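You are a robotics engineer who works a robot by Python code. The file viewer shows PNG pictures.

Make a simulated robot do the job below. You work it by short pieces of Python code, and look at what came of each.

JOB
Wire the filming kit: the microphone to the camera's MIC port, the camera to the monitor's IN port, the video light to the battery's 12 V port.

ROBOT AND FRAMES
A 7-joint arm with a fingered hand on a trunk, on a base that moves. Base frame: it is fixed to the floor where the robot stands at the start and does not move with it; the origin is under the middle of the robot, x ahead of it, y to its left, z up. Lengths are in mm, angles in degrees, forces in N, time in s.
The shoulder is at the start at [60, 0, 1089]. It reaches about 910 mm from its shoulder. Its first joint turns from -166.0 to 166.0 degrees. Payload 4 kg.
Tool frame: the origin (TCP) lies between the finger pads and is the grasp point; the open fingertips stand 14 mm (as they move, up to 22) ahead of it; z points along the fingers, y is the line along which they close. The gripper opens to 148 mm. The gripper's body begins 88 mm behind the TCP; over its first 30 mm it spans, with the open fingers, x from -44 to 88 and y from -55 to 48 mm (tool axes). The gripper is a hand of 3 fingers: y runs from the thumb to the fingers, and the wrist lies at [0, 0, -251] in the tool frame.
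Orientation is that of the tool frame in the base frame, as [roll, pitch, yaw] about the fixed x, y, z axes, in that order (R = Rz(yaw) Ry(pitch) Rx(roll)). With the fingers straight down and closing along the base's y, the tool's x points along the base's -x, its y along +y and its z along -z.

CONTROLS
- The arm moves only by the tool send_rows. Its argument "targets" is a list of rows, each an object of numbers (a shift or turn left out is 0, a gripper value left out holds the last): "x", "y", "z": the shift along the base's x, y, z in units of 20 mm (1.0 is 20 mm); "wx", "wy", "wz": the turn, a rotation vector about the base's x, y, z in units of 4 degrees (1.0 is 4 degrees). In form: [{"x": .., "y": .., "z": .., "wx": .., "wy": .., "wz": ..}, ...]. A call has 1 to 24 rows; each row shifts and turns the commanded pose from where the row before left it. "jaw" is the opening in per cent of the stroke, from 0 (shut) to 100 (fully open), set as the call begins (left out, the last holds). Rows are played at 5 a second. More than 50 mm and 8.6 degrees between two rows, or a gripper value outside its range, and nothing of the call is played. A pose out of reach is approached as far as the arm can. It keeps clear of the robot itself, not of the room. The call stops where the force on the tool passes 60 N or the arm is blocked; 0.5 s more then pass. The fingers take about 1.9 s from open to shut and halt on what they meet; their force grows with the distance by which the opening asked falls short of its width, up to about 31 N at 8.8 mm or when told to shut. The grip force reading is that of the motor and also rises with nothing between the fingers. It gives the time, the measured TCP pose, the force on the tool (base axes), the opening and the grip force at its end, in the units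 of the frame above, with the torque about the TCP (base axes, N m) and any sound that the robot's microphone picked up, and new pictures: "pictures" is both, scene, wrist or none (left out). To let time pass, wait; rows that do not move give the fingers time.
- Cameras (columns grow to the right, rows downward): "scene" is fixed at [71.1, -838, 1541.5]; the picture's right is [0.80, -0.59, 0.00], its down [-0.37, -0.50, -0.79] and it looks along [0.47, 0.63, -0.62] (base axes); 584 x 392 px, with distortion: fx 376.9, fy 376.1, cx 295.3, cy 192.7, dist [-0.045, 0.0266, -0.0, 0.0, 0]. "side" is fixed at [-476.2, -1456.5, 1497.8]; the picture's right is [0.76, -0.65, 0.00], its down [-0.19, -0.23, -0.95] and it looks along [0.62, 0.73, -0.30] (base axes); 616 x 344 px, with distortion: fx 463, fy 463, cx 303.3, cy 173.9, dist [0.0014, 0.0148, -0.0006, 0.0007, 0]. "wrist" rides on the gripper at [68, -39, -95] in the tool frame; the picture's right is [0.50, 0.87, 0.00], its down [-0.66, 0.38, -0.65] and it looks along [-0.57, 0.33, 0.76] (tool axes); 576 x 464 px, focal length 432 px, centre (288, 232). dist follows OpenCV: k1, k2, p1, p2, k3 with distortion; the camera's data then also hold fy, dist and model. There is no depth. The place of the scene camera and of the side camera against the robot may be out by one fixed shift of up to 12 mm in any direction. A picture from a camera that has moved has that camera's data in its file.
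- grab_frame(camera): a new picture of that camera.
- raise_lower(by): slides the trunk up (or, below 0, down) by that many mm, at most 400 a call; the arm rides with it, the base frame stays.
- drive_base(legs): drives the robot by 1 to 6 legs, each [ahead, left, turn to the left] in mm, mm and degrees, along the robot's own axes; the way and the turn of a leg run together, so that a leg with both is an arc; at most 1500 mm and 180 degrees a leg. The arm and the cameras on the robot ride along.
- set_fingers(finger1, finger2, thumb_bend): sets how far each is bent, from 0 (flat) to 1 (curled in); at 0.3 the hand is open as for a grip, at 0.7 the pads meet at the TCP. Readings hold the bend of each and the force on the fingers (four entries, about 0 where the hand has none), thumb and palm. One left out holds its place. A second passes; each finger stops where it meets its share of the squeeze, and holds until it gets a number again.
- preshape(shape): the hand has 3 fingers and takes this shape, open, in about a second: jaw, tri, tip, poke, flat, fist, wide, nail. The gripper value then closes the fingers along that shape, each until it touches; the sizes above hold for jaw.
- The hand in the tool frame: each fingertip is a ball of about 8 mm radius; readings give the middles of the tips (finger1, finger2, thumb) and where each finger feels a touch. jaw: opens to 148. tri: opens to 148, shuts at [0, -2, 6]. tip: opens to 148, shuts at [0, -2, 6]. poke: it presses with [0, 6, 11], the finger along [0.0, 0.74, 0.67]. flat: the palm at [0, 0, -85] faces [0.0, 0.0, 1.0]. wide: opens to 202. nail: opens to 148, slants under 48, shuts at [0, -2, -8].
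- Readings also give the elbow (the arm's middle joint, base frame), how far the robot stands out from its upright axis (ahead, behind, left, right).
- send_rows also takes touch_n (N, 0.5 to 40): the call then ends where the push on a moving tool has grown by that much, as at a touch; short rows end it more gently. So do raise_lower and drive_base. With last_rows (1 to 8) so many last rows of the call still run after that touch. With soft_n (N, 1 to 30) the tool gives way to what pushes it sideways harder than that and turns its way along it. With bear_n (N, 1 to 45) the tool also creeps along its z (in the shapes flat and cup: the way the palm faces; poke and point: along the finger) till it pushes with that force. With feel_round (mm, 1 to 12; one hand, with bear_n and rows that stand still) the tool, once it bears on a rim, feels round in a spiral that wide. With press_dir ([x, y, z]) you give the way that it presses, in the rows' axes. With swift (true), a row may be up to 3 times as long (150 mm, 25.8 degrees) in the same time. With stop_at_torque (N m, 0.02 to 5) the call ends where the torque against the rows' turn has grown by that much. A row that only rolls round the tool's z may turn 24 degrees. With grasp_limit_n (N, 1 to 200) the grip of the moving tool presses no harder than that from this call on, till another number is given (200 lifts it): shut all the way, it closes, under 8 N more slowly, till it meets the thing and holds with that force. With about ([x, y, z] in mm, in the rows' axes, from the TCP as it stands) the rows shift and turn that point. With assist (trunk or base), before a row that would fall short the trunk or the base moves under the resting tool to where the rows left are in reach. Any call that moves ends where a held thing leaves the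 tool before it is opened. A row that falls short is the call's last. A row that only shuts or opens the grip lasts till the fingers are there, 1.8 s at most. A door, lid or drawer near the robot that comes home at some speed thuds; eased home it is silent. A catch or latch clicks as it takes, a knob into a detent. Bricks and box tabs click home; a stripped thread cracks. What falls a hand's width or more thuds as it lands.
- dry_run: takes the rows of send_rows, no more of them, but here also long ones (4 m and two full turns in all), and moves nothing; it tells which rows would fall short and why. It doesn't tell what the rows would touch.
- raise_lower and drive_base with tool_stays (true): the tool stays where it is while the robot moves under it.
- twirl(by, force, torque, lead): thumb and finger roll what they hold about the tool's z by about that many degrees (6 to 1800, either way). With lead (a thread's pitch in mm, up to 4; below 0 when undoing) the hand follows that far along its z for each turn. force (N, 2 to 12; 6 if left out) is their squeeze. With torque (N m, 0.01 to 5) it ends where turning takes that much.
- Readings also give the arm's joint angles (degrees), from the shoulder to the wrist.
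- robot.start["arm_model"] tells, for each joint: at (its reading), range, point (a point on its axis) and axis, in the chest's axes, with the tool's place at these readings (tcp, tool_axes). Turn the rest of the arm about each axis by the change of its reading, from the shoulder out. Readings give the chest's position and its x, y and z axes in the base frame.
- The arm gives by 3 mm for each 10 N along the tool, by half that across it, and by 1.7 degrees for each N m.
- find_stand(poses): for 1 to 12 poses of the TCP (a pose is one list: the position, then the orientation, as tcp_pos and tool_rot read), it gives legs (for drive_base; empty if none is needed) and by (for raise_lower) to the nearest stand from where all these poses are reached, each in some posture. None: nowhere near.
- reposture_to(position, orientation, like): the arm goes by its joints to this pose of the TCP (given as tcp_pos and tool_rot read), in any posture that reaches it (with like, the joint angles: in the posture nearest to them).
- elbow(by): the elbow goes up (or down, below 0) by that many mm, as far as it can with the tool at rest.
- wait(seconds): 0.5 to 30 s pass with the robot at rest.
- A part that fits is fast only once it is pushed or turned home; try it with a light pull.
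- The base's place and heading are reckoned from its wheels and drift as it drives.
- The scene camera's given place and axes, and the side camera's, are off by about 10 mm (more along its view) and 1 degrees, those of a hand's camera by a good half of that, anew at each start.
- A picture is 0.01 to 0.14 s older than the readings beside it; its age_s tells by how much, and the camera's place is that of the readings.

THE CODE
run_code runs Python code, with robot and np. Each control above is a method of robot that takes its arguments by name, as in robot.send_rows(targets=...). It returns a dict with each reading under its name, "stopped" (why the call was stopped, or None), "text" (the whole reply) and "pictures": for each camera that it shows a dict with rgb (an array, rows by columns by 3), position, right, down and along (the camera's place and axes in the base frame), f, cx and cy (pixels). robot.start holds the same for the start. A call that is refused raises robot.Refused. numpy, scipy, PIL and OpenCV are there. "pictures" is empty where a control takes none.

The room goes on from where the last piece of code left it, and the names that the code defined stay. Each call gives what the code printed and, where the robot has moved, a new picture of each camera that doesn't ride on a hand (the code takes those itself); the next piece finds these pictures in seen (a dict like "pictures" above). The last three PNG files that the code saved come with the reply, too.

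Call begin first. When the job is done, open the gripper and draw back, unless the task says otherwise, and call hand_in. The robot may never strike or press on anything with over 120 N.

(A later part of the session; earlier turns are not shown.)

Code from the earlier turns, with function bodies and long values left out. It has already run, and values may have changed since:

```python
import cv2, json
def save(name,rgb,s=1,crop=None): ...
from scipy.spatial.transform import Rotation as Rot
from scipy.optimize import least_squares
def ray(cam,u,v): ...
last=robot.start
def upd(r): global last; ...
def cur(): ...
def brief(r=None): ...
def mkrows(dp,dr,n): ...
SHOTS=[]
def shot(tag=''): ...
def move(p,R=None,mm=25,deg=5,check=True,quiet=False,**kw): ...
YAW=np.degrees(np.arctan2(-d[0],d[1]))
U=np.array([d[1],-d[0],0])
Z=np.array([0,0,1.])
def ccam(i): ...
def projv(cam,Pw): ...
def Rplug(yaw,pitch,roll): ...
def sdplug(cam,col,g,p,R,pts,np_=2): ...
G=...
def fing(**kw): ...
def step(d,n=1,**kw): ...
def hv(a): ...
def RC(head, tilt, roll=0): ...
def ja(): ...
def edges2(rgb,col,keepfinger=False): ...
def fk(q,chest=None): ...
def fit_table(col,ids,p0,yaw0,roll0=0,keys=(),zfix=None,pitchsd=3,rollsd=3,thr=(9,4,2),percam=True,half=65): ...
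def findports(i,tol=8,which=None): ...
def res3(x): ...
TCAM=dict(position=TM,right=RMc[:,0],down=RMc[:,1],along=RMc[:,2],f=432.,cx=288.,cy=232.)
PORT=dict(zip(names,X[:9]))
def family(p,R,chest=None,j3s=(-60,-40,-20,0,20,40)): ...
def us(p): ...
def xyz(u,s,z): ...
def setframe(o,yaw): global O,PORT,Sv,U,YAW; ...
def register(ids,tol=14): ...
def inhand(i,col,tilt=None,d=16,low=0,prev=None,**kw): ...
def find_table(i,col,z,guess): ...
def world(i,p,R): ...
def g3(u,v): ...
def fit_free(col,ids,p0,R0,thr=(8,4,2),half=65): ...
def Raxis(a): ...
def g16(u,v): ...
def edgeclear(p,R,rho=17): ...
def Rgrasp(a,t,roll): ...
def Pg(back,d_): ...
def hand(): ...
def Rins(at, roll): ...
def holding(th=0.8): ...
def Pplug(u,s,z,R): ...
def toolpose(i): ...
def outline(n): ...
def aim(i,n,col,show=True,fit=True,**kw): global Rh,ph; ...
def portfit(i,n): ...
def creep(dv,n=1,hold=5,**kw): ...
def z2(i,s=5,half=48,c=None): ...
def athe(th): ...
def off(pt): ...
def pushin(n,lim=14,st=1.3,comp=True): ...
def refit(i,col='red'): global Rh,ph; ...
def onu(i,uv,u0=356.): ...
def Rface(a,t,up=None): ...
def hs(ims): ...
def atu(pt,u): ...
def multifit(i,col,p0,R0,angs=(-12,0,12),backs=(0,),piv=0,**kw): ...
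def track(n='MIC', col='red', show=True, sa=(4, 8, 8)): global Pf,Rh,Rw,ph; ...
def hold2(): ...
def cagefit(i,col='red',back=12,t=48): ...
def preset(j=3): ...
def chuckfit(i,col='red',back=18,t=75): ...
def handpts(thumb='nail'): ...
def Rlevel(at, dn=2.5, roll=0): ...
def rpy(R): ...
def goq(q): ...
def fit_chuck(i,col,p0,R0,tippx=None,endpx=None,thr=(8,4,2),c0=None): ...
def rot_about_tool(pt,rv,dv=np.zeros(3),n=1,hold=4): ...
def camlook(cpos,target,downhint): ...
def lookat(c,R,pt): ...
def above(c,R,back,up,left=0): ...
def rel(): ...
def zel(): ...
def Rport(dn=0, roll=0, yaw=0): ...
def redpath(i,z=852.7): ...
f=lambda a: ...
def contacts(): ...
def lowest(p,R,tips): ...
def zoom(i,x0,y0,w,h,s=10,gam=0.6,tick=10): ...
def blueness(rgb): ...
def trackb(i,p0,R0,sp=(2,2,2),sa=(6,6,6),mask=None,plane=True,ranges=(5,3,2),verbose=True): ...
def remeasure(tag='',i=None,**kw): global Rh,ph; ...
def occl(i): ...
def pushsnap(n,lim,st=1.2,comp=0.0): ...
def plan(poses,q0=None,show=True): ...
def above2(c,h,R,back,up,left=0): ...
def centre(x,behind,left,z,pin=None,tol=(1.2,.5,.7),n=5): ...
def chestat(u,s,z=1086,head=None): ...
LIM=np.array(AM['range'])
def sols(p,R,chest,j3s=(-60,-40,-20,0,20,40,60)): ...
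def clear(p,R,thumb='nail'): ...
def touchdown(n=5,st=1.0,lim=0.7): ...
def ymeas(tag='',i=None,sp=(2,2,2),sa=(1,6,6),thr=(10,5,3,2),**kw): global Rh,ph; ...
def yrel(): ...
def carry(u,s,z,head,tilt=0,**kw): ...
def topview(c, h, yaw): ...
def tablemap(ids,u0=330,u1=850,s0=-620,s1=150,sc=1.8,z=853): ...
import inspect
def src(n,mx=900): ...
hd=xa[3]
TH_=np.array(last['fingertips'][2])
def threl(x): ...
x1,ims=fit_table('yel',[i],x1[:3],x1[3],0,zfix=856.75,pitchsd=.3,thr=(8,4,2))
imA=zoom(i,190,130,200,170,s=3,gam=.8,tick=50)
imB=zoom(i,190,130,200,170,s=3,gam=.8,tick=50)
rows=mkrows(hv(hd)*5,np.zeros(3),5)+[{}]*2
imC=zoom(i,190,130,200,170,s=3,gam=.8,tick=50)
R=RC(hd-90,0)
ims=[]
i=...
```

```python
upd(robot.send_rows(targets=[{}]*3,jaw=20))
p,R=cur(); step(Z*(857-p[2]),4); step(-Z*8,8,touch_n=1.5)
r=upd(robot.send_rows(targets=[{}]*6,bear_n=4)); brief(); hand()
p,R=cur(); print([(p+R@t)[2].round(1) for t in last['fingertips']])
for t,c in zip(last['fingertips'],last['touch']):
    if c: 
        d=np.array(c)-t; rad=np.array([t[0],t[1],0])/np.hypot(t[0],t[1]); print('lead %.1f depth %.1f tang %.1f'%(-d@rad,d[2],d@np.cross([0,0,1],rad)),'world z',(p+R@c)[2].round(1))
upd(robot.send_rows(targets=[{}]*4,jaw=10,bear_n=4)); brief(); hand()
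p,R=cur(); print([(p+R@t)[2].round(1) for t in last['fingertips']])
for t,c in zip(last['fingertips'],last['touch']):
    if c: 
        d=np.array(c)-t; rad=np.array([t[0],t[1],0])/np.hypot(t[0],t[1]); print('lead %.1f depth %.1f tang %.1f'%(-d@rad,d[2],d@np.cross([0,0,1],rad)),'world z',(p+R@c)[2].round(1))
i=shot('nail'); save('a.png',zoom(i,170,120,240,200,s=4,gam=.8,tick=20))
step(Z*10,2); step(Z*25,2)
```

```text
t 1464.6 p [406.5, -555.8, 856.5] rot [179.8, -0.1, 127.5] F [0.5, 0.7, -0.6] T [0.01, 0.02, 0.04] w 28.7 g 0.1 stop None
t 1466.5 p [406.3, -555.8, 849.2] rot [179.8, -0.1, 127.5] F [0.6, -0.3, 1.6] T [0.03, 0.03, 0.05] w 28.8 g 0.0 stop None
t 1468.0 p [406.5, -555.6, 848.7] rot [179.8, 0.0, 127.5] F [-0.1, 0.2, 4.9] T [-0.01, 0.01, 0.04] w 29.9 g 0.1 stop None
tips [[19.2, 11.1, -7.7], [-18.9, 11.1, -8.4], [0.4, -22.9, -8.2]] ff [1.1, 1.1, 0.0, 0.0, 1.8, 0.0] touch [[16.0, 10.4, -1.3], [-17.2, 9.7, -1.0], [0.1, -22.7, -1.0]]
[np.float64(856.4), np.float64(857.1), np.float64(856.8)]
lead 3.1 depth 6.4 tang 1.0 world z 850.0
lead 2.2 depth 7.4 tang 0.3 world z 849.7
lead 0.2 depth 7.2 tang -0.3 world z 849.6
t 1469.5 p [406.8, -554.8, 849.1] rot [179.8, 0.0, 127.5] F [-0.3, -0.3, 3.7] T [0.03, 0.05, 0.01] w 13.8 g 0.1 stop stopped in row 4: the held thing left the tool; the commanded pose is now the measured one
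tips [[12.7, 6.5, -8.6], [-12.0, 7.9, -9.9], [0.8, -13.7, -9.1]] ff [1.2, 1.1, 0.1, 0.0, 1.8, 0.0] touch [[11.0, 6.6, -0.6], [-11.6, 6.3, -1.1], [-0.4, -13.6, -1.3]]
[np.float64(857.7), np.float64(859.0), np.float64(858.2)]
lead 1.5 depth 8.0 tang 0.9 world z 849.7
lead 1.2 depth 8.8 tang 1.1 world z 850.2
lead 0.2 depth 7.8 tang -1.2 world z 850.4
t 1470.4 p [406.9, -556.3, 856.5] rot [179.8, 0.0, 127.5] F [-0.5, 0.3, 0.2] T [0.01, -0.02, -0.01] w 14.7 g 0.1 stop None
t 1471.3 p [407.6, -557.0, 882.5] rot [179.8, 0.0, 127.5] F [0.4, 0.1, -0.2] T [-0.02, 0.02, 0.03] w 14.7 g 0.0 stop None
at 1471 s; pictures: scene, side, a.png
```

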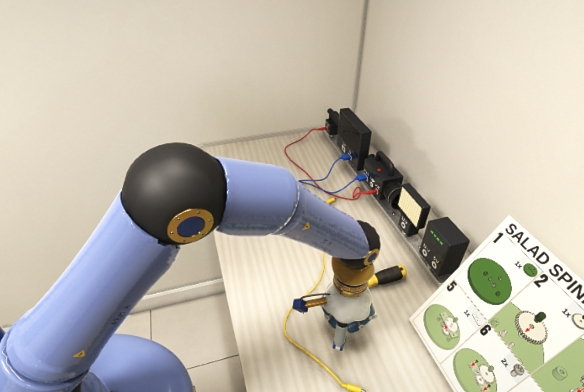

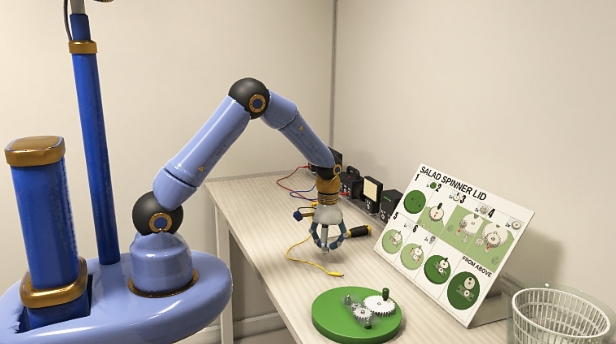

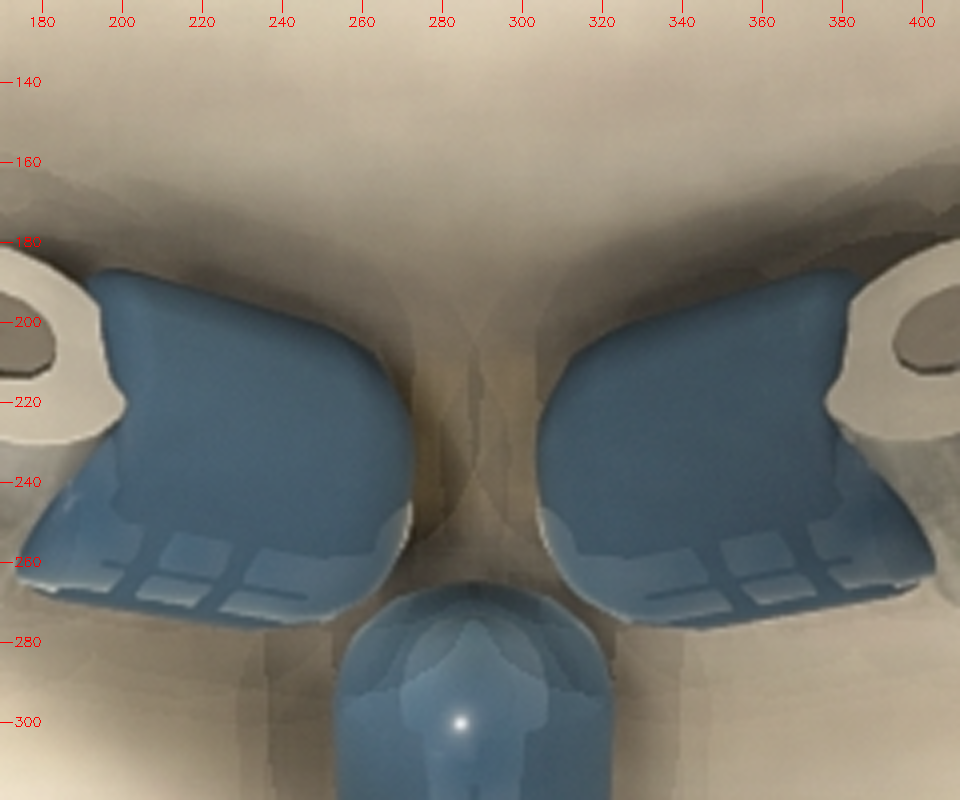

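```python
print(LIM.T)
cp,cR=np.array(last['chest position']),np.array(last['chest axes']).T
C0=np.array([0,7,6.])
R=RC(-51,60); pk=x1[:3]-hv(-51)*21-R@C0+Z*1
for du,dz in((0,0),(-100,0),(0,-100),(-100,-100)):
    ch=(cp+du*U+dz*Z,cR); print('shift',du,dz)
    print(' pick',sols(pk,R,ch,(-20,0,20,40)))
    for n in('L','B12'):
        Rp=RC(YAW,60); print(' ',n,sols(PORT[n]-20*U-Rp@C0,Rp,ch,(0,20,40)))
```

```text
[[-164.  -84. -147.    2. -164. -115. -172.]
 [ 164.  118.  147.  147.  164.  115.  172.]]
shift 0 0
 pick [(-20, '+', [-44, 44, -20, 135, -121, 47, 5], 12), (0, '+', [-25, 42, 0, 135, -121, 58, -3], 12), (20, '+', [-6, 44, 20, 135, -122, 70, -11], 12), (40, '-', [13, 52, 40, 135, 54, -84, 159], 12), (40, '+', [13, 52, 40, 135, -126, 84, -21], 12)]
  L [(0, '+', [-32, 60, 0, 71, -105, 28, -56], 57), (0, '-', [-32, 60, 0, 71, 75, -28, 123], 48), (20, '-', [-20, 62, 20, 71, 66, -38, 117], 54), (20, '+', [-20, 62, 20, 71, -114, 38, -63], 50), (40, '-', [-10, 68, 40, 71, 57, -48, 109], 50), (40, '+', [-10, 68, 40, 71, -123, 48, -71], 40)]
  B12 [(0, '+', [-22, 54, 0, 86, -131, 26, -34], 32), (0, '-', [-22, 54, 0, 86, 49, -26, 146], 26), (20, '-', [-9, 56, 20, 86, 50, -34, 131], 41), (20, '+', [-9, 56, 20, 86, -130, 35, -49], 33), (40, '-', [3, 62, 40, 86, 47, -44, 118], 54), (40, '+', [3, 62, 40, 86, -133, 44, -62], 30)]
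shift -100 0
 pick [(-20, '+', [-36, 49, -20, 116, -117, 39, -9], 31), (0, '-', [-19, 47, 0, 116, 62, -50, 163], 9), (0, '+', [-19, 47, 0, 116, -118, 50, -17], 31), (20, '-', [-2, 49, 20, 116, 58, -62, 155], 17), (20, '+', [-2, 49, 20, 116, -122, 62, -25], 31), (40, '-', [15, 57, 40, 116, 52, -75, 145], 27), (40, '+', [15, 57, 40, 116, -128, 75, -35], 31)]
  L []
  B12 [(0, '-', [-19, 70, 0, 51, 91, -16, 98], 48), (0, '+', [-19, 70, 0, 51, -89, 16, -82], 48), (20, '-', [-10, 71, 20, 51, 77, -24, 96], 46), (20, '+', [-10, 71, 20, 51, -103, 24, -84], 46), (40, '-', [-3, 75, 40, 51, 64, -33, 90], 42), (40, '+', [-3, 75, 40, 51, -116, 33, -90], 42)]
shift 0 -100
 pick [(-20, '-', [-43, 24, -20, 137, 70, -44, 162], 9), (-20, '+', [-43, 24, -20, 137, -110, 44, -18], 9), (0, '-', [-25, 23, 0, 137, 70, -51, 158], 9), (0, '+', [-25, 23, 0, 137, -110, 51, -22], 9), (20, '-', [-6, 24, 20, 137, 69, -58, 155], 9), (20, '+', [-6, 24, 20, 137, -111, 58, -25], 9), (40, '-', [12, 29, 40, 137, 68, -67, 151], 9), (40, '+', [12, 29, 40, 137, -112, 67, -29], 9)]
  L [(0, '-', [-32, 50, 0, 72, 94, -27, 102], 67), (0, '+', [-32, 50, 0, 72, -86, 27, -78], 67), (20, '-', [-20, 52, 20, 72, 82, -36, 102], 66), (20, '+', [-20, 52, 20, 72, -98, 36, -78], 66), (40, '-', [-10, 57, 40, 72, 71, -46, 98], 61), (40, '+', [-10, 57, 40, 72, -109, 46, -82], 55)]
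  B12 [(0, '-', [-22, 43, 0, 86, 71, -20, 122], 50), (0, '+', [-22, 43, 0, 86, -109, 20, -58], 54), (20, '-', [-9, 45, 20, 86, 68, -29, 114], 58), (20, '+', [-9, 45, 20, 86, -112, 29, -66], 52), (40, '-', [3, 50, 40, 86, 63, -39, 106], 61), (40, '+', [3, 50, 40, 86, -117, 39, -74], 47)]
shift -100 -100
 pick [(-20, '-', [-35, 33, -20, 118, 74, -36, 151], 21), (-20, '+', [-35, 33, -20, 118, -106, 36, -29], 28), (0, '-', [-19, 32, 0, 118, 72, -45, 147], 25), (0, '+', [-19, 32, 0, 118, -108, 45, -33], 28), (20, '-', [-2, 33, 20, 118, 70, -54, 143], 28), (20, '+', [-2, 33, 20, 118, -110, 54, -37], 28), (40, '-', [14, 39, 40, 118, 66, -65, 138], 28), (40, '+', [14, 39, 40, 118, -114, 65, -42], 28)]
  L []
  B12 [(0, '-', [-19, 61, 0, 51, 119, -19, 69], 44), (0, '+', [-19, 61, 0, 51, -61, 19, -111], 49), (20, '-', [-10, 62, 20, 51, 98, -26, 75], 49), (20, '+', [-10, 62, 20, 51, -82, 26, -105], 49), (40, '-', [-3, 66, 40, 51, 81, -34, 75], 49), (40, '+', [-3, 66, 40, 51, -99, 34, -105], 49)]
at 1471 s; pictures: none, as the robot has not moved
```

```python
move(xyz(540,-430,960),RC(-100,0),mm=20,deg=8)
upd(robot.preshape(shape='jaw')); upd(robot.send_rows(targets=[{}]*3,jaw=20))
hd=-51.5; R=RC(hd,60); pk=x1[:3]-hv(hd)*21-R@C0
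qs=plan([(xyz(540,-440,970),RC(-75,30),20),(pk+Z*70,R,20)])
print([us(fk(q)[0]-251*fk(q)[1][:,2]).round(0) for q in qs])
```

```text
t 1472.8 p [374.3, -578.5, 960.7] rot [-179.9, 0.2, 170.2] F [-0.1, -0.3, -1.0] T [-0.04, 0.01, 0.01] w 14.7 g 0.0 stop None
[ -4.  21.  20. 115. -50.  51. -66.] err 0.0 elbow [ 247. -455. 1390.]
[  -6.   30.   20.  137. -114.   62.  -20.] err 0.0 elbow [ 292. -442. 1361.]
    [ 530. -440.  956.] face 248 f1 kn, table 90 f1 tip, wall 806 wrist, screwdriver 182 f1 kn
    [ 532. -444.  960.] face 255 f1 kn, table 92 f0 tip, wall 775 wrist, screwdriver 182 f1 kn
    [ 540. -440.  970.] face 257 th kn, table 100 f0 tip, wall 746 wrist, screwdriver 181 f1 kn
    [ 539. -480.  956.] face 262 th kn, table 84 f1 tip, wall 747 wrist, screwdriver 190 f1 kn
    [ 549. -491.  948.] face 254 th tip, table 75 f1 tip, wall 751 wrist, screwdriver 189 f1 kn
    [ 558. -467.  936.] face 245 th tip, table 64 f0 tip, wall 758 wrist, screwdriver 174 f1 kn
[array([ 471., -335., 1187.]), array([ 376., -347., 1062.])]
at 1477 s; pictures: scene, side
```

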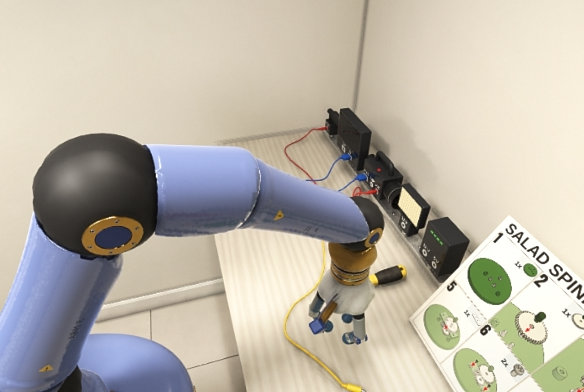

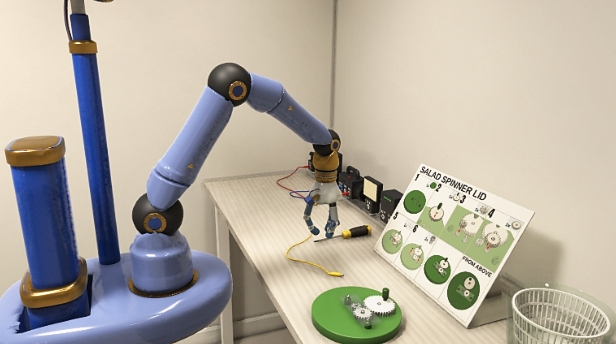

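```python
goq(qs[0]); goq(qs[1])
fing(finger1=0.62,finger2=0.62,thumb_bend=0.5)
move(pk+Z*28,R,mm=10); upd(robot.wait(seconds=.5)); i1=shot('A')
move(pk+Z*18,R,mm=5); upd(robot.wait(seconds=.5)); i2=shot('A')
xa,ims=fit_table('yel',[i1,i2],x1[:3]-hv(hd)*2,hd,0,zfix=856.75,pitchsd=1,thr=(14,8,4,2)); threl(xa); ja()
save('a.png',hs(ims)); save('b.png',SHOTS[i2]['cam']['rgb'],2)
```

```text
t 1478.0 p [374.6, -588.5, 971.5] rot [-150.3, 0.0, -165.0] F [-0.1, -0.3, -0.3] T [0.01, 0.01, -0.01] w 31.1 g 0.0 stop None
J [-4.2, 20.8, 19.3, 115.2, -49.5, 50.5, -66.7] elbow [ 246.52 -455.01 1388.75]
t 1479.7 p [383.4, -619.3, 935.7] rot [-120.2, 0.1, -141.6] F [-0.7, 0.2, 0.5] T [0.01, 0.02, 0.03] w 31.1 g 0.1 stop None
J [-6.6, 30.1, 19.8, 136.7, -114.0, 61.3, -20.1] elbow [ 292.66 -443.93 1362.65]
bend [0.62, 0.62, 0.5] tips [[20.4, 10.9, 5.6], [-19.6, 10.7, 5.4], [-0.3, -45.2, 5.8]] ff [0.0, 0.1, 0.0, 0.0, 0.0, 0.0] g 0.0 F [0.3, 0.3, 0.5] None
t 1482.0 p [382.3, -619.1, 895.5] rot [-119.8, 0.2, -141.6] F [-0.3, 0.3, -0.5] T [0.0, 0.0, -0.04] w 44.7 g 0.0 stop None
t 1483.4 p [382.6, -619.9, 883.7] rot [-119.6, -0.3, -141.6] F [-0.4, -0.1, -0.8] T [0.01, -0.01, 0.0] w 44.7 g 0.1 stop None
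yel p [ 395.73 -635.27  856.75] us [ 575.25 -478.29  856.5 ] ypr [-51.5   0.    0. ] {} med 0.0 n 0
  ahead,left,z: f1 (-20.7 -21.2 871.6) f2 (-20.8 18.8 871.6) th (7.2 -0.3 920.1)
J [-8.3, 40.7, 17.6, 134.9, -119.7, 67.0, -12.4] elbow [ 337.92 -431.45 1317.65]
at 1484 s; pictures: scene, side, a.png, b.png
```

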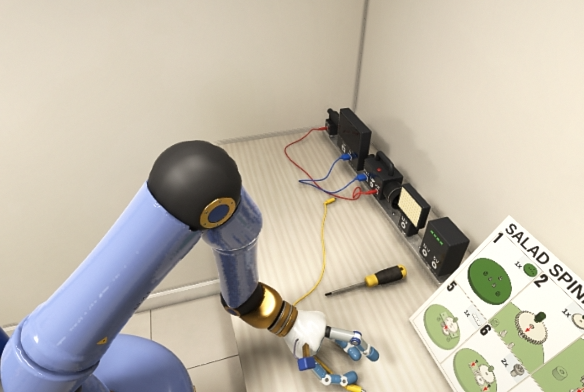

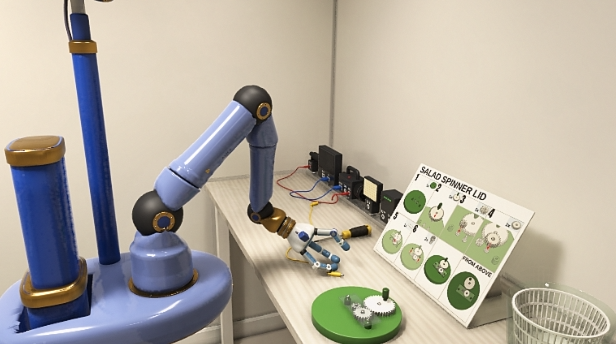

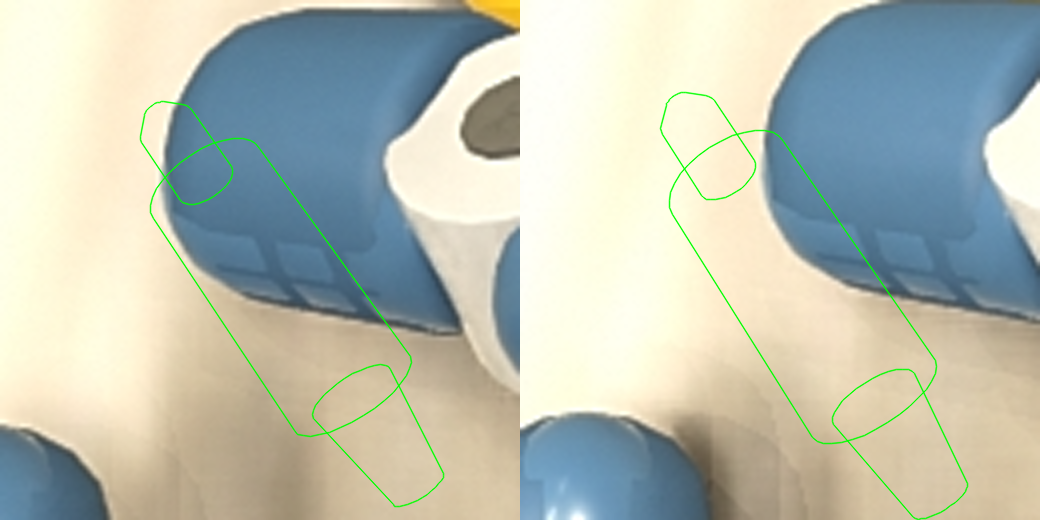

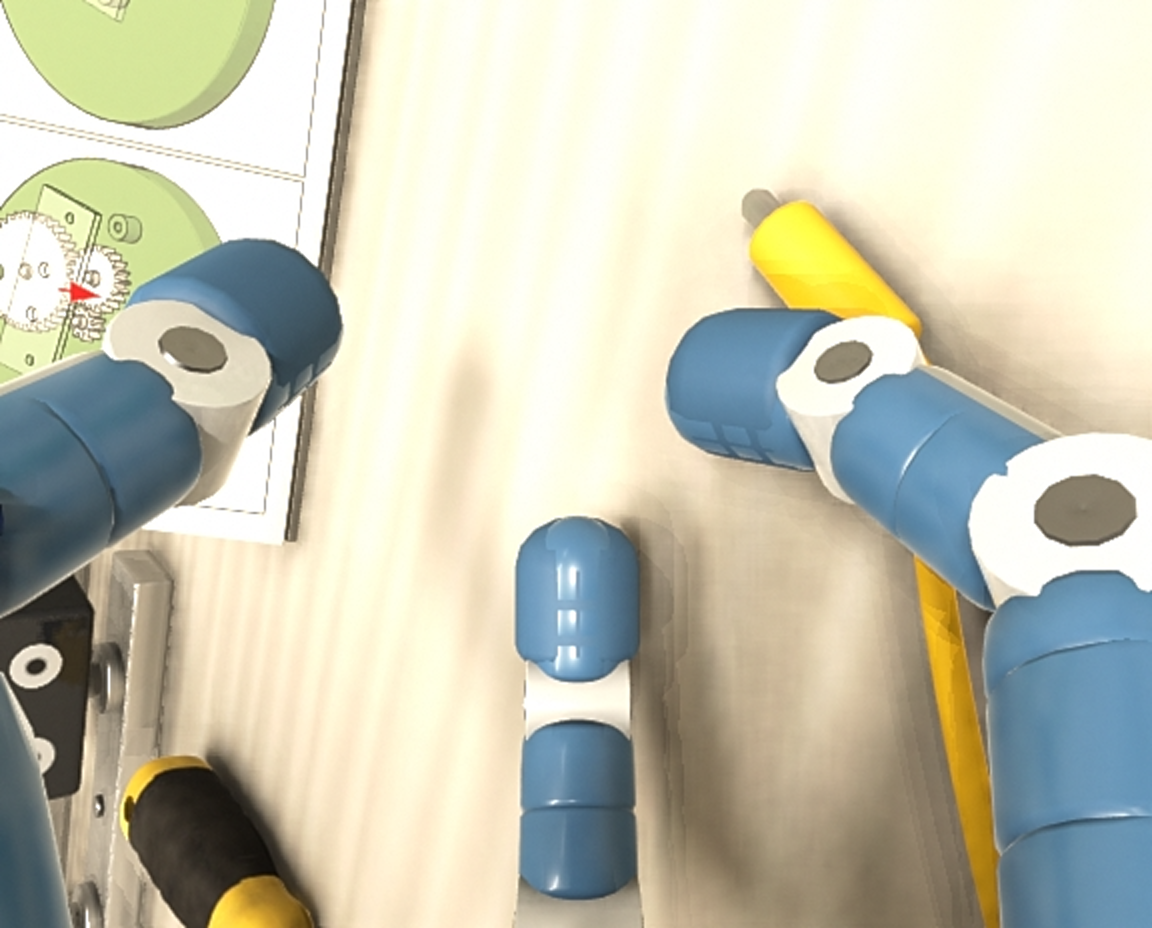

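```python
def onz(i,px,py,z=856.75):
    o,d=ray(ccam(i),px,py); return o+d*(z-o[2])/d[2]
f_=onz(i2,391,116); r_=onz(i2,445,178); print(us(f_),us(r_),np.degrees(np.arctan2(*(f_-r_)[[1,0]])))
xa,ims=fit_table('yel',[i1,i2],f_,np.degrees(np.arctan2(*(f_-r_)[[1,0]])),0,zfix=856.75,pitchsd=1,thr=(14,8,4,2)); threl(xa)
save('a.png',hs(ims))
```

```text
[ 554.67 -508.21  856.5 ] [ 532.4  -493.29  856.5 ] -51.93725108901018
yel p [ 366.47 -656.34  857.2 ] us [ 553.99 -507.42  856.95] ypr [-51.63  -0.01  -1.02] {} med 0.16 n 281
  ahead,left,z: f1 (-19.1 14.8 871.6) f2 (-19.2 54.8 871.6) th (8.8 35.8 920.1)
at 1484 s; pictures: a.png
```

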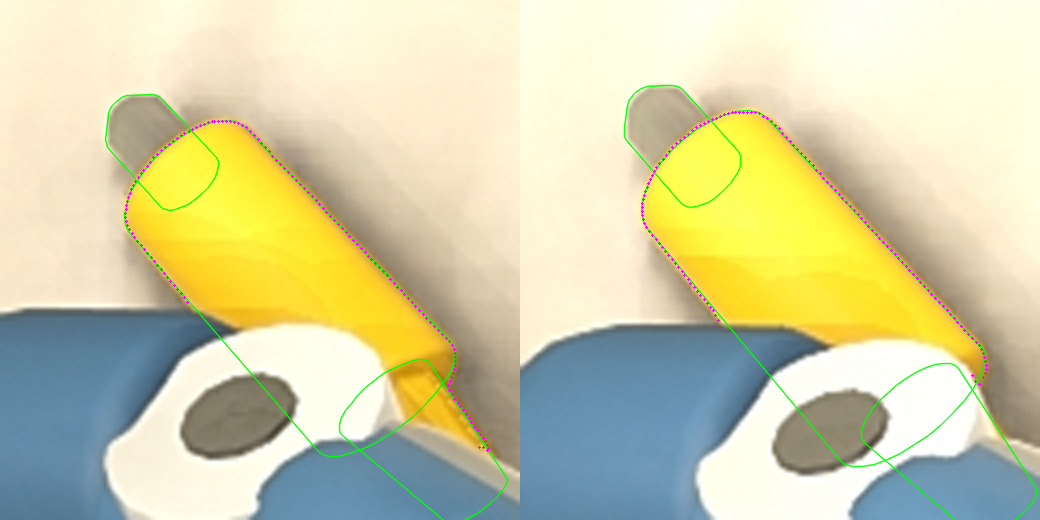

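```python
hd=xa[3]; R=RC(hd,60); step(Z*15,2)
pk=xa[:3]-hv(hd)*19-R@C0
move(pk+Z*32,R,mm=10); move(pk+Z*20,R,mm=5); upd(robot.wait(seconds=2)); i2=shot('A')
xb,ims=fit_table('yel',[i2],xa[:3],hd,0,zfix=856.75,pitchsd=.5,thr=(14,8,4,2)); threl(xb); ja()
sc=robot.grab_frame(camera='scene')['pictures']['scene']['rgb']
save('a.png',hs([ims[0],cv2.resize(SHOTS[i2]['cam']['rgb'],None,fx=1.1,fy=1.1)])); save('b.png',sc,3,crop=(180,170,460,392))
```

```text
t 1484.7 p [383.1, -620.2, 899.2] rot [-119.6, -0.3, -141.6] F [-0.4, 0.6, 0.4] T [0.01, 0.02, 0.02] w 44.7 g 0.0 stop None
t 1485.8 p [353.5, -637.7, 899.0] rot [-120.2, 0.1, -141.4] F [-0.4, -0.4, 0.1] T [0.0, -0.01, 0.03] w 44.7 g 0.1 stop None
t 1486.6 p [353.7, -640.9, 886.1] rot [-120.2, 0.0, -141.5] F [0.0, 0.0, 0.1] T [-0.03, 0.02, -0.03] w 44.7 g 0.1 stop None
yel p [ 366.91 -656.08  857.53] us [ 554.33 -507.04  857.28] ypr [-51.85   0.12  -0.38] {} med 0.37 n 144
  ahead,left,z: f1 (-20.8 -21.6 873.8) f2 (-21.1 18.4 874.2) th (7.5 -0.8 922.2)
J [-5.3, 38.5, 16.2, 141.1, -125.1, 66.8, -8.0] elbow [ 329.4  -444.02 1329.75]
at 1489 s; pictures: scene, side, a.png, b.png
```

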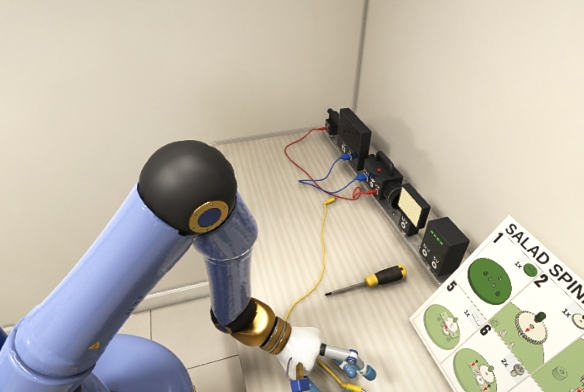

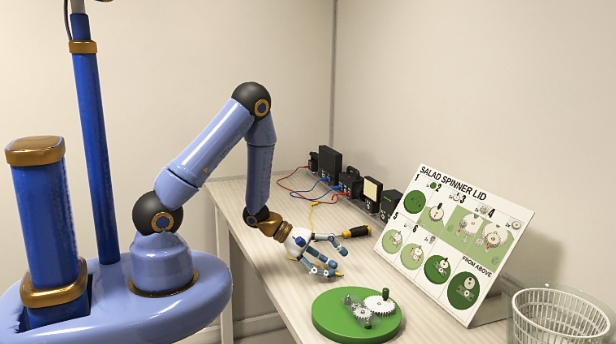

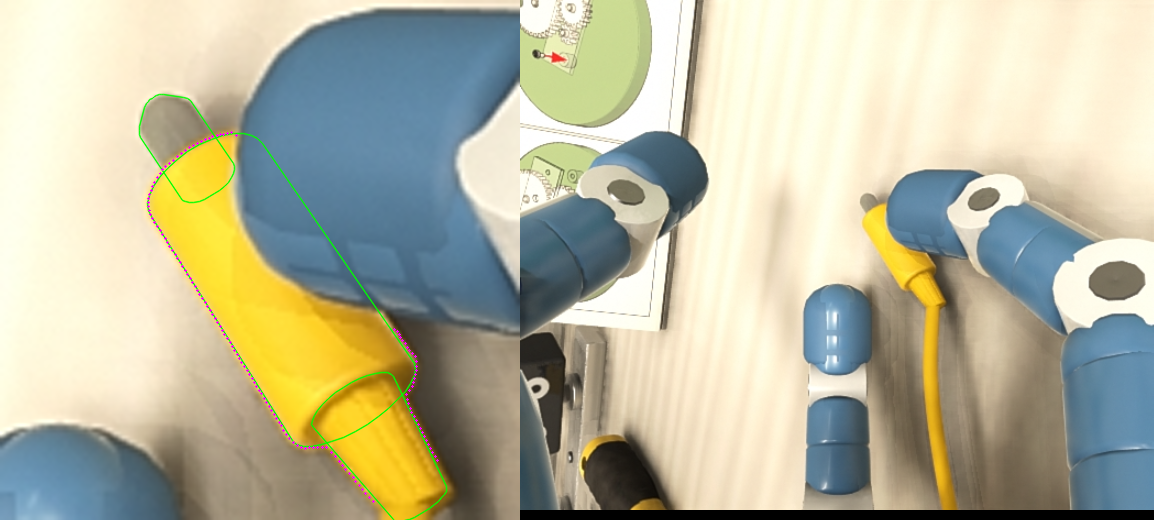

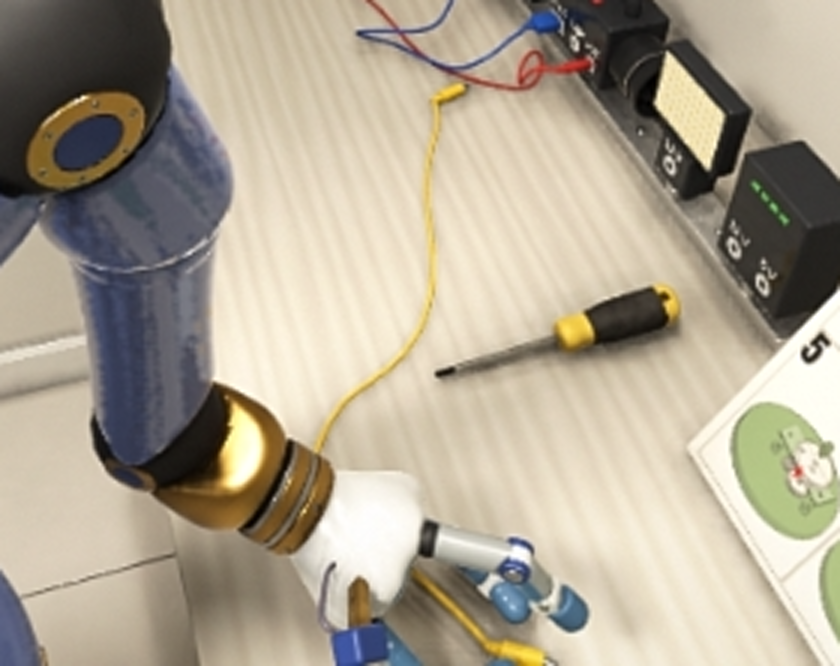

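```python
xa=xb; 
def pinchpt(): t=np.array(last['fingertips']); return (t[0]+t[1])/2
centre(xa,21,0,866,pin=pinchpt(),tol=(1.5,.7,1.5),n=3)
fing(finger1=0.648,finger2=0.648); upd(robot.wait(seconds=.5)); hand()
centre(xa,20,0,861,pin=pinchpt(),tol=(1.5,.7,1.2),n=3); threl(xa)
step(-Z*6,6,touch_n=1.5); threl(xa); hand()
r=upd(robot.send_rows(targets=[{}]*6,bear_n=8,press_dir=[0,0,-1])); brief(); hand(); threl(xa)
i=shot('P'); xb,ims=fit_table('yel',[i],xa[:3],hd,0,zfix=856.75,pitchsd=.5,thr=(14,8,4,2)); threl(xb)
save('a.png',hs([ims[0],zoom(i,190,130,200,170,s=3,gam=.8,tick=50)]))
```

```text
err fwd,left,up [-0.01  1.63 -8.  ]
  err fwd,left,up [0.27 0.24 0.6 ]
bend [0.64, 0.64, 0.5] tips [[16.2, 10.8, 4.2], [-17.2, 8.2, 5.8], [-0.3, -45.2, 5.8]] ff [0.0, 0.0, 0.0, 0.0, 0.0, 0.1] g 0.1 F [-0.1, 0.0, -0.3] None
tips [[16.2, 10.8, 4.2], [-17.2, 8.2, 5.8], [-0.3, -45.2, 5.8]] ff [0.0, 0.1, 0.0, 0.1, 0.0, 0.1] touch None
  err fwd,left,up [ 1.08 -0.66 -5.88]
  err fwd,left,up [-0.27  1.04 -0.08]
  err fwd,left,up [-1.52 -1.54 -0.28]
  ahead,left,z: f1 (-22.1 -15.9 860.0) f2 (-19.6 17.5 861.5) th (7.5 0.7 907.6)
t 1496.3 p [353.5, -640.3, 870.5] rot [-120.2, 0.1, -141.5] F [-0.8, -0.7, 2.4] T [-0.02, -0.01, 0.04] w 41.2 g 1.4 stop stopped in row 5: the force on the tool changed by as much as was asked; the commanded pose now lies on the row's line, as far along as the tool got
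  ahead,left,z: f1 (-18.9 -15.9 859.2) f2 (-19.8 15.3 859.9) th (7.0 -0.4 906.6)
tips [[15.1, 8.9, 7.1], [-16.1, 8.7, 6.2], [-0.3, -45.2, 5.8]] ff [1.7, 0.9, 0.0, 0.0, 0.0, 0.0] touch [[18.0, 16.0, 11.2], [-18.8, 16.2, 11.1], None]
t 1498.0 p [352.9, -639.5, 869.4] rot [-120.1, 0.1, -141.5] F [-2.1, 0.4, 6.9] T [0.02, 0.06, 0.01] w 39.6 g 3.8 stop None
tips [[15.6, 7.6, 7.9], [-17.7, 7.8, 7.3], [-0.3, -45.2, 5.8]] ff [3.8, 3.3, 0.0, 0.0, 0.0, 0.0] touch [[18.9, 14.9, 12.0], [-20.6, 15.2, 12.5], None]
  ahead,left,z: f1 (-18.6 -16.3 858.8) f2 (-19.4 17.0 859.0) th (6.0 -0.4 905.6)
yel p [ 365.71 -656.51  857.61] us [ 553.32 -507.81  857.36] ypr [-52.04   0.16   1.96] {} med 0.26 n 169
  ahead,left,z: f1 (-18.1 -15.2 858.8) f2 (-19.1 18.1 859.0) th (6.4 0.9 905.6)
at 1498 s; pictures: scene, side, a.png
```

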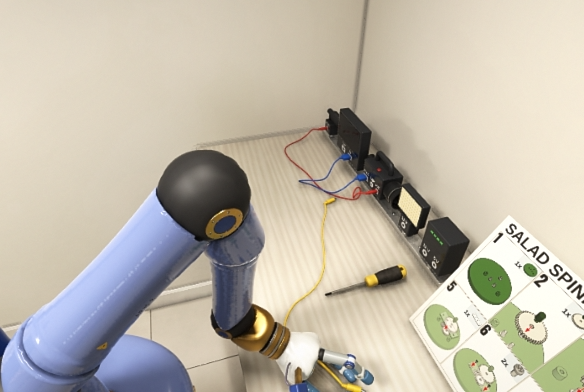

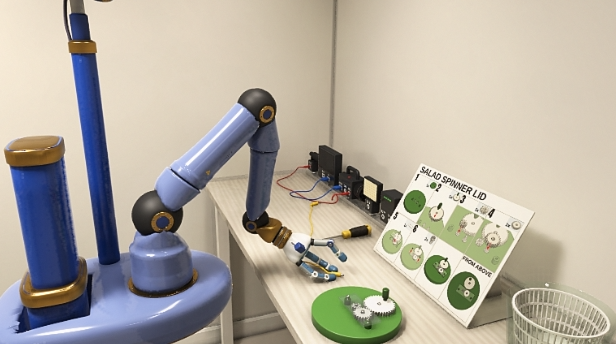

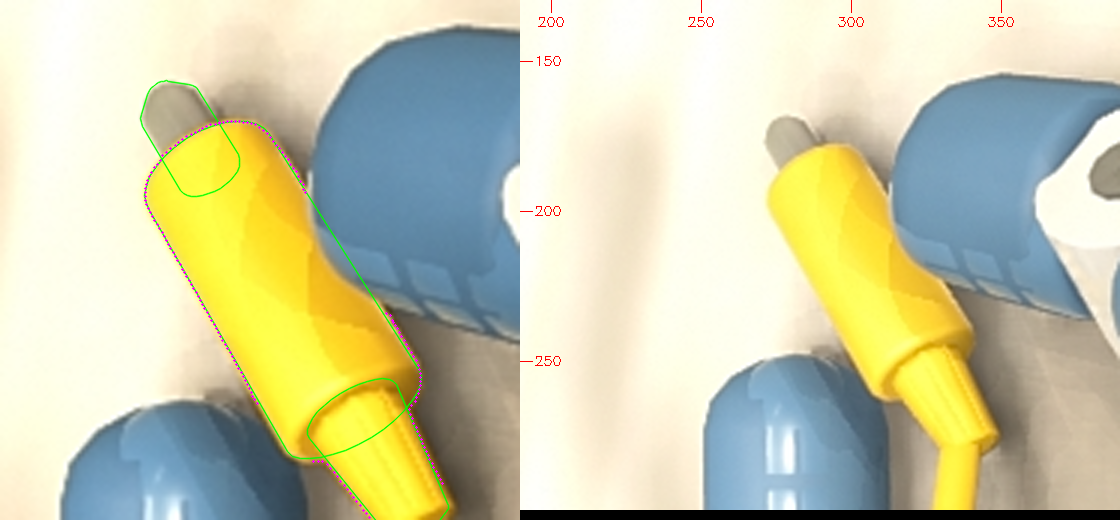

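```python
print(G['yel']); p,R=cur(); zt=np.mean([(p+R@c)[2] for c in last['touch'][:2]]); print('table',zt, 'cam pose',np.abs(ccam(i)['position']-(p+R@TCAM['position'])).max() if 'position' in TCAM else TCAM.keys())
for zf in (zt+5.75,zt+6):
    x_,ims=fit_table('yel',[i],xb[:3],hd,0,keys=('w','L') if 'w' in G['yel'] else ('r','L'),zfix=zf,pitchsd=.2,thr=(4,2,1.5)); threl(x_)
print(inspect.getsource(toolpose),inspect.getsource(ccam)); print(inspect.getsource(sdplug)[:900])
```

```text
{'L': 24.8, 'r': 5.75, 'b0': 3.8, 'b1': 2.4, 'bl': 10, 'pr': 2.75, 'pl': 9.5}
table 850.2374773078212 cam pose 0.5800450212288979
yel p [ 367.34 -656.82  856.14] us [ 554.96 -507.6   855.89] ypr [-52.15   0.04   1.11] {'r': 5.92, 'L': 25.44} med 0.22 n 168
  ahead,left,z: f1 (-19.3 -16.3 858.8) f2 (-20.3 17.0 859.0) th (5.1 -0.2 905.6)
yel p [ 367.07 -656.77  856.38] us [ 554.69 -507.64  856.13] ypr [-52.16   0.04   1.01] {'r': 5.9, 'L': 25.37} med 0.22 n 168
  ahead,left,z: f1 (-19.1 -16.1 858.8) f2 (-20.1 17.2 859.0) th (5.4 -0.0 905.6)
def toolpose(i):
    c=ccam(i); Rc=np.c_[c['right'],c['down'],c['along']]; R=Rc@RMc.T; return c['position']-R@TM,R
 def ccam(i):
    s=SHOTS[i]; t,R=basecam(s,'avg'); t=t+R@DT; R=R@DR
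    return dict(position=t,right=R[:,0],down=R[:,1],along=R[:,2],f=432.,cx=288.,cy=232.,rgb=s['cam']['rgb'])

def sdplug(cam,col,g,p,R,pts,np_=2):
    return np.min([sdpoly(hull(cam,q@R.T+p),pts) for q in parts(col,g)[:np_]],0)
at 1498 s; pictures: none, as the robot has not moved
```

```python
G['yel'].update(r=5.9,L=25.35); xb=x_[:6]
p,R=toolpose(i); ph=R.T@(xb[:3]-p); Rh=R.T@Rplug(xb[3],0,0); yrel(); print(ph,Rh[:,0])
def path(ws,mm=22,deg=5,**kw):
    p0,R0=cur(); rows=[]
    for p,R in ws:
        dp=p-p0; dr=Rot.from_matrix(R@R0.T).as_rotvec(degrees=True); n=int(max(1,np.ceil(np.linalg.norm(dp)/mm),np.ceil(np.linalg.norm(dr)/deg)))
        rows+=mkrows(dp,dr,n); p0,R0=p,R
    return rows
def W(u,s,z,h,t=60): R=RC(h,t); return Pplug(u,s,z,R),R
WA=[(565,-500,900,-51),(620,-450,960,-42),(730,-300,960,-20),(780,-276,915,YAW)]
rows=path([W(*w) for w in WA]); print(len(rows)); t=robot.dry_run(targets=rows[:24]); print(t['text'][:500])
for w in WA+[(825,-276,900,YAW)]: print(clear(*W(*w),'jaw'))
```

```text
t 59.9 ax 0.7 | pinch 19.3 behind, plug is -3.1 to thumb side, x off 0.3 | world head -52.2 pitch down -0.0 front [ 554.49 -507.3   855.58]
[-0.49  0.72 25.83] [ 0.01 -0.5   0.86]
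21
every row is in reach
fingertips at the last pose, as now bent (base frame): [[630.0, -517.0, 915.0], [640.0, -485.0, 916.0], [658.0, -510.0, 962.0]]
face 247 th tip, table 43 f0 tip, wall 781 wrist, screwdriver 190 f1 kn
face 191 th tip, table 103 f0 tip, wall 764 wrist, screwdriver 157 f1 kn
face 81 th tip, table 103 f0 tip, wall 702 f1 kn, screwdriver 73 f1 tip
face 31 th tip, table 58 f0 tip, wall 680 f1 kn, screwdriver 29 f0 tip
face -14 th tip, table 43 f0 tip, wall 680 f1 kn, screwdriver 23 f0 dj
at 1498 s; pictures: scene, side
```

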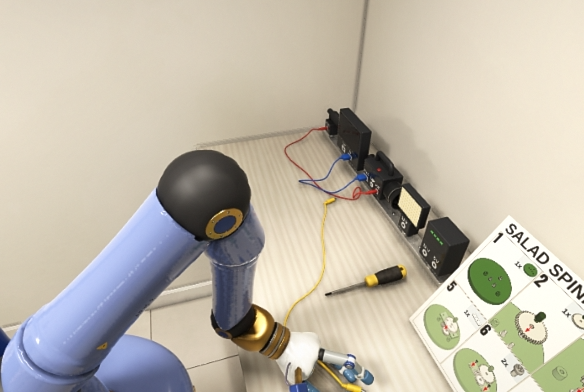

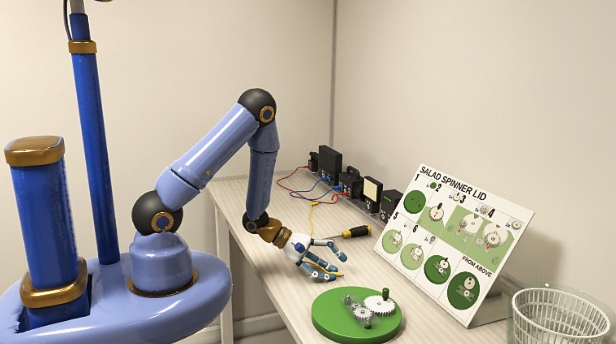

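```python
fing(thumb_bend=0.65); print(last['ft_force'])
fing(finger1=0.688,finger2=0.688); t0=last['time']; upd(robot.wait(seconds=.5)); hand(); threl(xb)
i,im0=ymeas('pinch',sp=(2,2,2),sa=(1,4,4),thr=(10,5,3,2))
upd(robot.send_rows(targets=mkrows(Z*14,np.zeros(3),3)+[{}]*2)); brief(); hand()
i,im1=ymeas('pinch',sp=(2,2,2),sa=(1,8,5),thr=(10,5,3,2))
upd(robot.wait(seconds=3)); hand()
i,im2=ymeas('pinch',sp=(2,2,2),sa=(1,8,5),thr=(10,5,3,2)); print('held for',last['time']-t0)
save('a.png',hs([cv2.resize(x,(400,400)) for x in(im0,im1,im2)]))
```

```text
bend [0.65, 0.65, 0.64] tips [[15.3, 8.9, 6.3], [-13.7, 8.5, 5.9], [-0.3, -16.9, 5.7]] ff [4.9, 4.4, 0.1, 0.1, 0.1, 0.1] g 4.2 F [0.1, 0.7, 8.9] None
[0.1, 0.7, 8.9]
bend [0.67, 0.67, 0.65] tips [[12.4, 6.2, 5.9], [-11.8, 6.1, 6.5], [-0.3, -16.9, 5.7]] ff [2.6, 1.9, 0.1, 0.0, 0.0, 0.0] g 2.5 F [0.0, -0.6, 2.6] None
tips [[12.1, 7.1, 6.3], [-11.0, 6.7, 6.7], [-0.3, -16.9, 5.7]] ff [5.7, 5.1, 0.1, 0.0, 0.0, 0.0] touch [[6.5, 8.3, 7.0], [-5.2, 8.7, 6.7], None]
  ahead,left,z: f1 (-19.8 -12.4 858.6) f2 (-19.5 10.7 858.8) th (-8.4 0.1 879.6)
yel d [-0.61 -0.73  0.46] rot(roll,pitch,yaw) [0.03 1.85 2.01] [] sd [0.51 0.36 0.43 0.99 1.92 1.46] n 100 med 0.14
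  t 61.7 ax -1.3 | pinch 19.3 behind, plug is -3.3 to thumb side, x off 0.1 | world head -50.1 pitch down 1.9 front [ 554.15 -507.65  854.5 ]
t 1502.1 p [354.4, -640.1, 880.8] rot [-120.3, 0.1, -141.4] F [0.3, -0.5, -0.1] T [0.01, 0.0, 0.02] w 13.9 g 3.7 stop None
tips [[11.2, 9.3, 6.3], [-11.0, 8.6, 5.8], [-0.3, -16.9, 5.7]] ff [4.2, 4.1, 0.1, 0.1, 0.0, 0.0] touch [[5.5, 11.8, 7.0], [-5.3, 9.6, 7.3], None]
yel d [-0.91 -0.83 -2.39] rot(roll,pitch,yaw) [ 0.01  2.78 -0.1 ] [] sd [0.63 0.43 0.53 0.99 2.27 1.76] n 98 med 0.13
  t 64.5 ax -1.2 | pinch 19.9 behind, plug is -3.1 to thumb side, x off 1.4 | world head -50.2 pitch down 4.8 front [ 553.89 -507.79  865.01]
tips [[11.2, 9.3, 6.3], [-11.0, 8.6, 5.8], [-0.3, -16.9, 5.7]] ff [4.1, 4.1, 0.0, 0.1, 0.0, 0.1] touch [[5.4, 11.6, 7.4], [-5.6, 9.8, 6.6], None]
yel d [ 0.14  0.18 -0.21] rot(roll,pitch,yaw) [0.   0.85 0.8 ] [] sd [0.67 0.46 0.55 0.99 2.47 1.96] n 96 med 0.09
  t 65.3 ax -2.0 | pinch 20.1 behind, plug is -3.0 to thumb side, x off 1.5 | world head -49.4 pitch down 5.6 front [ 554.19 -507.67  864.69]
held for 4.599999999999909
at 1505 s; pictures: scene, side, a.png
```

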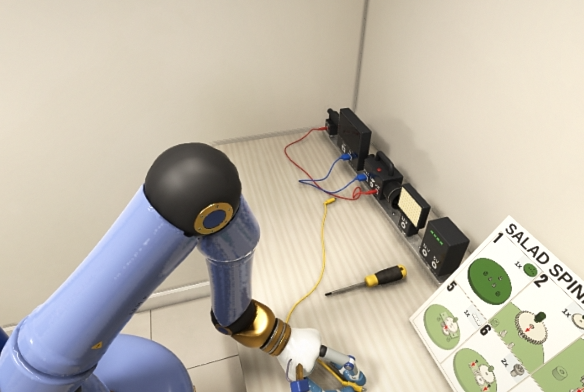

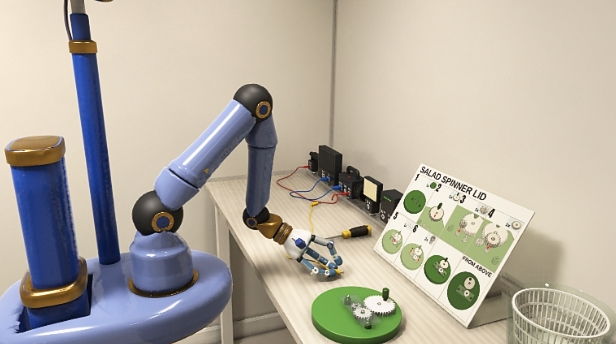

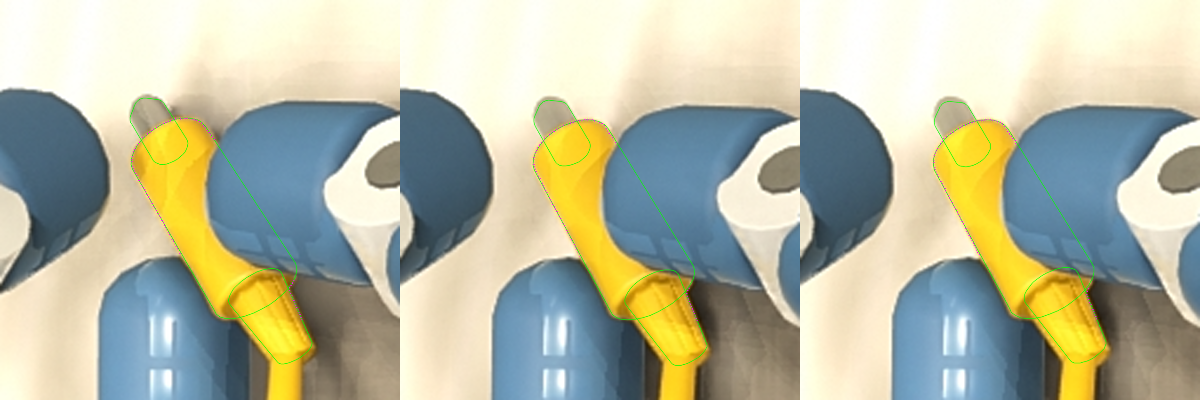

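```python
def yfit(i=None,sa=(1,8,3),thr=(10,5,3,2)):
    # in-hand fit; the axis must pass midway between the two fingertips
    global ph,Rh
    i=shot('y') if i is None else i
    cam=dict(TCAM,rgb=SHOTS[i]['cam']['rgb']); E=edges2(cam['rgb'],'yel',False); g=G['yel']; tp=SHOTS[i]['tips']; m=(tp[0]+tp[1])/2
    p0,R0=ph.copy(),Rh.copy(); x=np.zeros(5)
    mk=lambda x:(p0+R0@x[:3],R0@Rot.from_rotvec([0,x[3],x[4]],degrees=True).as_matrix())
    for th in thr:
        p,R=mk(x); sel=E[np.abs(sdplug(cam,'yel',g,p,R,E))<th]; end=projv(cam,p+R@[-g['L']-g['bl'],0,0])[0]; sel=sel[np.linalg.norm(sel-end,axis=1)>14]
        def f(x):
            p,R=mk(x); r=sdplug(cam,'yel',g,p,R,sel,2); r=np.sign(r)*np.sqrt(2*(np.sqrt(1+(r/.4)**2)-1))*.4
            a=R[:,0]; q=p+a*((m-p)@a)
            return np.r_[r/.9,x[:3]/3,x[3]/sa[1],x[4]/6,(q[0]-m[0])/.35,np.degrees(a[0])/sa[2]]
        so=least_squares(f,x); x=so.x
    ph,Rh=mk(x); print('n',len(sel),'med %.2f'%np.median(np.abs(so.fun)),end=''); yrel(); return i
yfit(len(SHOTS)-1)
WA=[(565,-500,900,-51),(620,-450,960,-42),(730,-300,960,-20),(775,-276,915,YAW)]
rows=path([W(*w) for w in WA],mm=20); print(len(rows))
r=upd(robot.send_rows(targets=rows[:24])); 
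if rows[24:] and not r['stopped']: r=upd(robot.send_rows(targets=rows[24:]))
brief(); hand(); assert holding(1.5)
i=yfit(); R=Rins(Rh[:,0],0)
upd(robot.send_rows(targets=path([(Pplug(802,-276.1,900.1,R),R)],mm=8,deg=3)+[{}]*2)); brief(); hand()
i=yfit(); d,im=aim(i,'B12','yel',fit=False); print('held for',last['time']-t0); ja()
save('a.png',im)
```

```text
n 96 med 0.16  t 62.4 ax 0.1 | pinch 21.0 behind, plug is -4.7 to thumb side, x off 0.2 | world head -51.5 pitch down 2.7 front [ 555.3  -507.72  863.97]
20
t 1509.6 p [627.0, -498.4, 932.5] rot [-119.7, 0.0, -108.4] F [0.3, -0.5, -0.1] T [0.01, 0.01, 0.0] w 14.0 g 4.1 stop None
tips [[11.2, 9.3, 6.3], [-11.0, 8.6, 5.8], [-0.3, -16.9, 5.7]] ff [4.1, 3.9, 0.1, 0.0, 0.0, 0.0] touch [[6.1, 11.0, 6.9], [-4.7, 9.2, 6.6], None]
n 121 med 0.28  t 61.1 ax 0.9 | pinch 20.6 behind, plug is -4.8 to thumb side, x off 0.1 | world head -19.3 pitch down 0.8 front [ 773.89 -277.01  916.39]
t 1511.7 p [654.0, -506.7, 914.7] rot [-119.0, -1.9, -106.9] F [-0.5, -0.5, -0.5] T [0.01, 0.03, -0.01] w 14.0 g 3.7 stop None
tips [[11.2, 9.3, 6.3], [-11.0, 8.6, 5.8], [-0.3, -16.9, 5.7]] ff [4.1, 4.1, 0.0, 0.0, 0.0, 0.0] touch [[6.2, 11.0, 6.8], [-4.6, 10.4, 6.6], None]
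n 123 med 0.26  t 61.4 ax 1.2 | pinch 20.5 behind, plug is -4.7 to thumb side, x off 0.2 | world head -18.1 pitch down 0.3 front [ 802.19 -276.59  898.92]
ring scale 0.986 port-tip (u,s,z) [12.17 -0.39 -0.31] | axis left 0.0 up -0.3 | los [ 0.6   0.46 -0.66] | port corr [-0.35 -0.44 -0.66] 64 | if touching: port-tip [ 0.   -9.71 12.99]
held for 11.200000000000045
J [-11.1, 52.2, 17.5, 92.1, -133.7, 36.7, -44.3] elbow [ 377.85 -411.66 1267.05]
at 1512 s; pictures: scene, side, a.png
```

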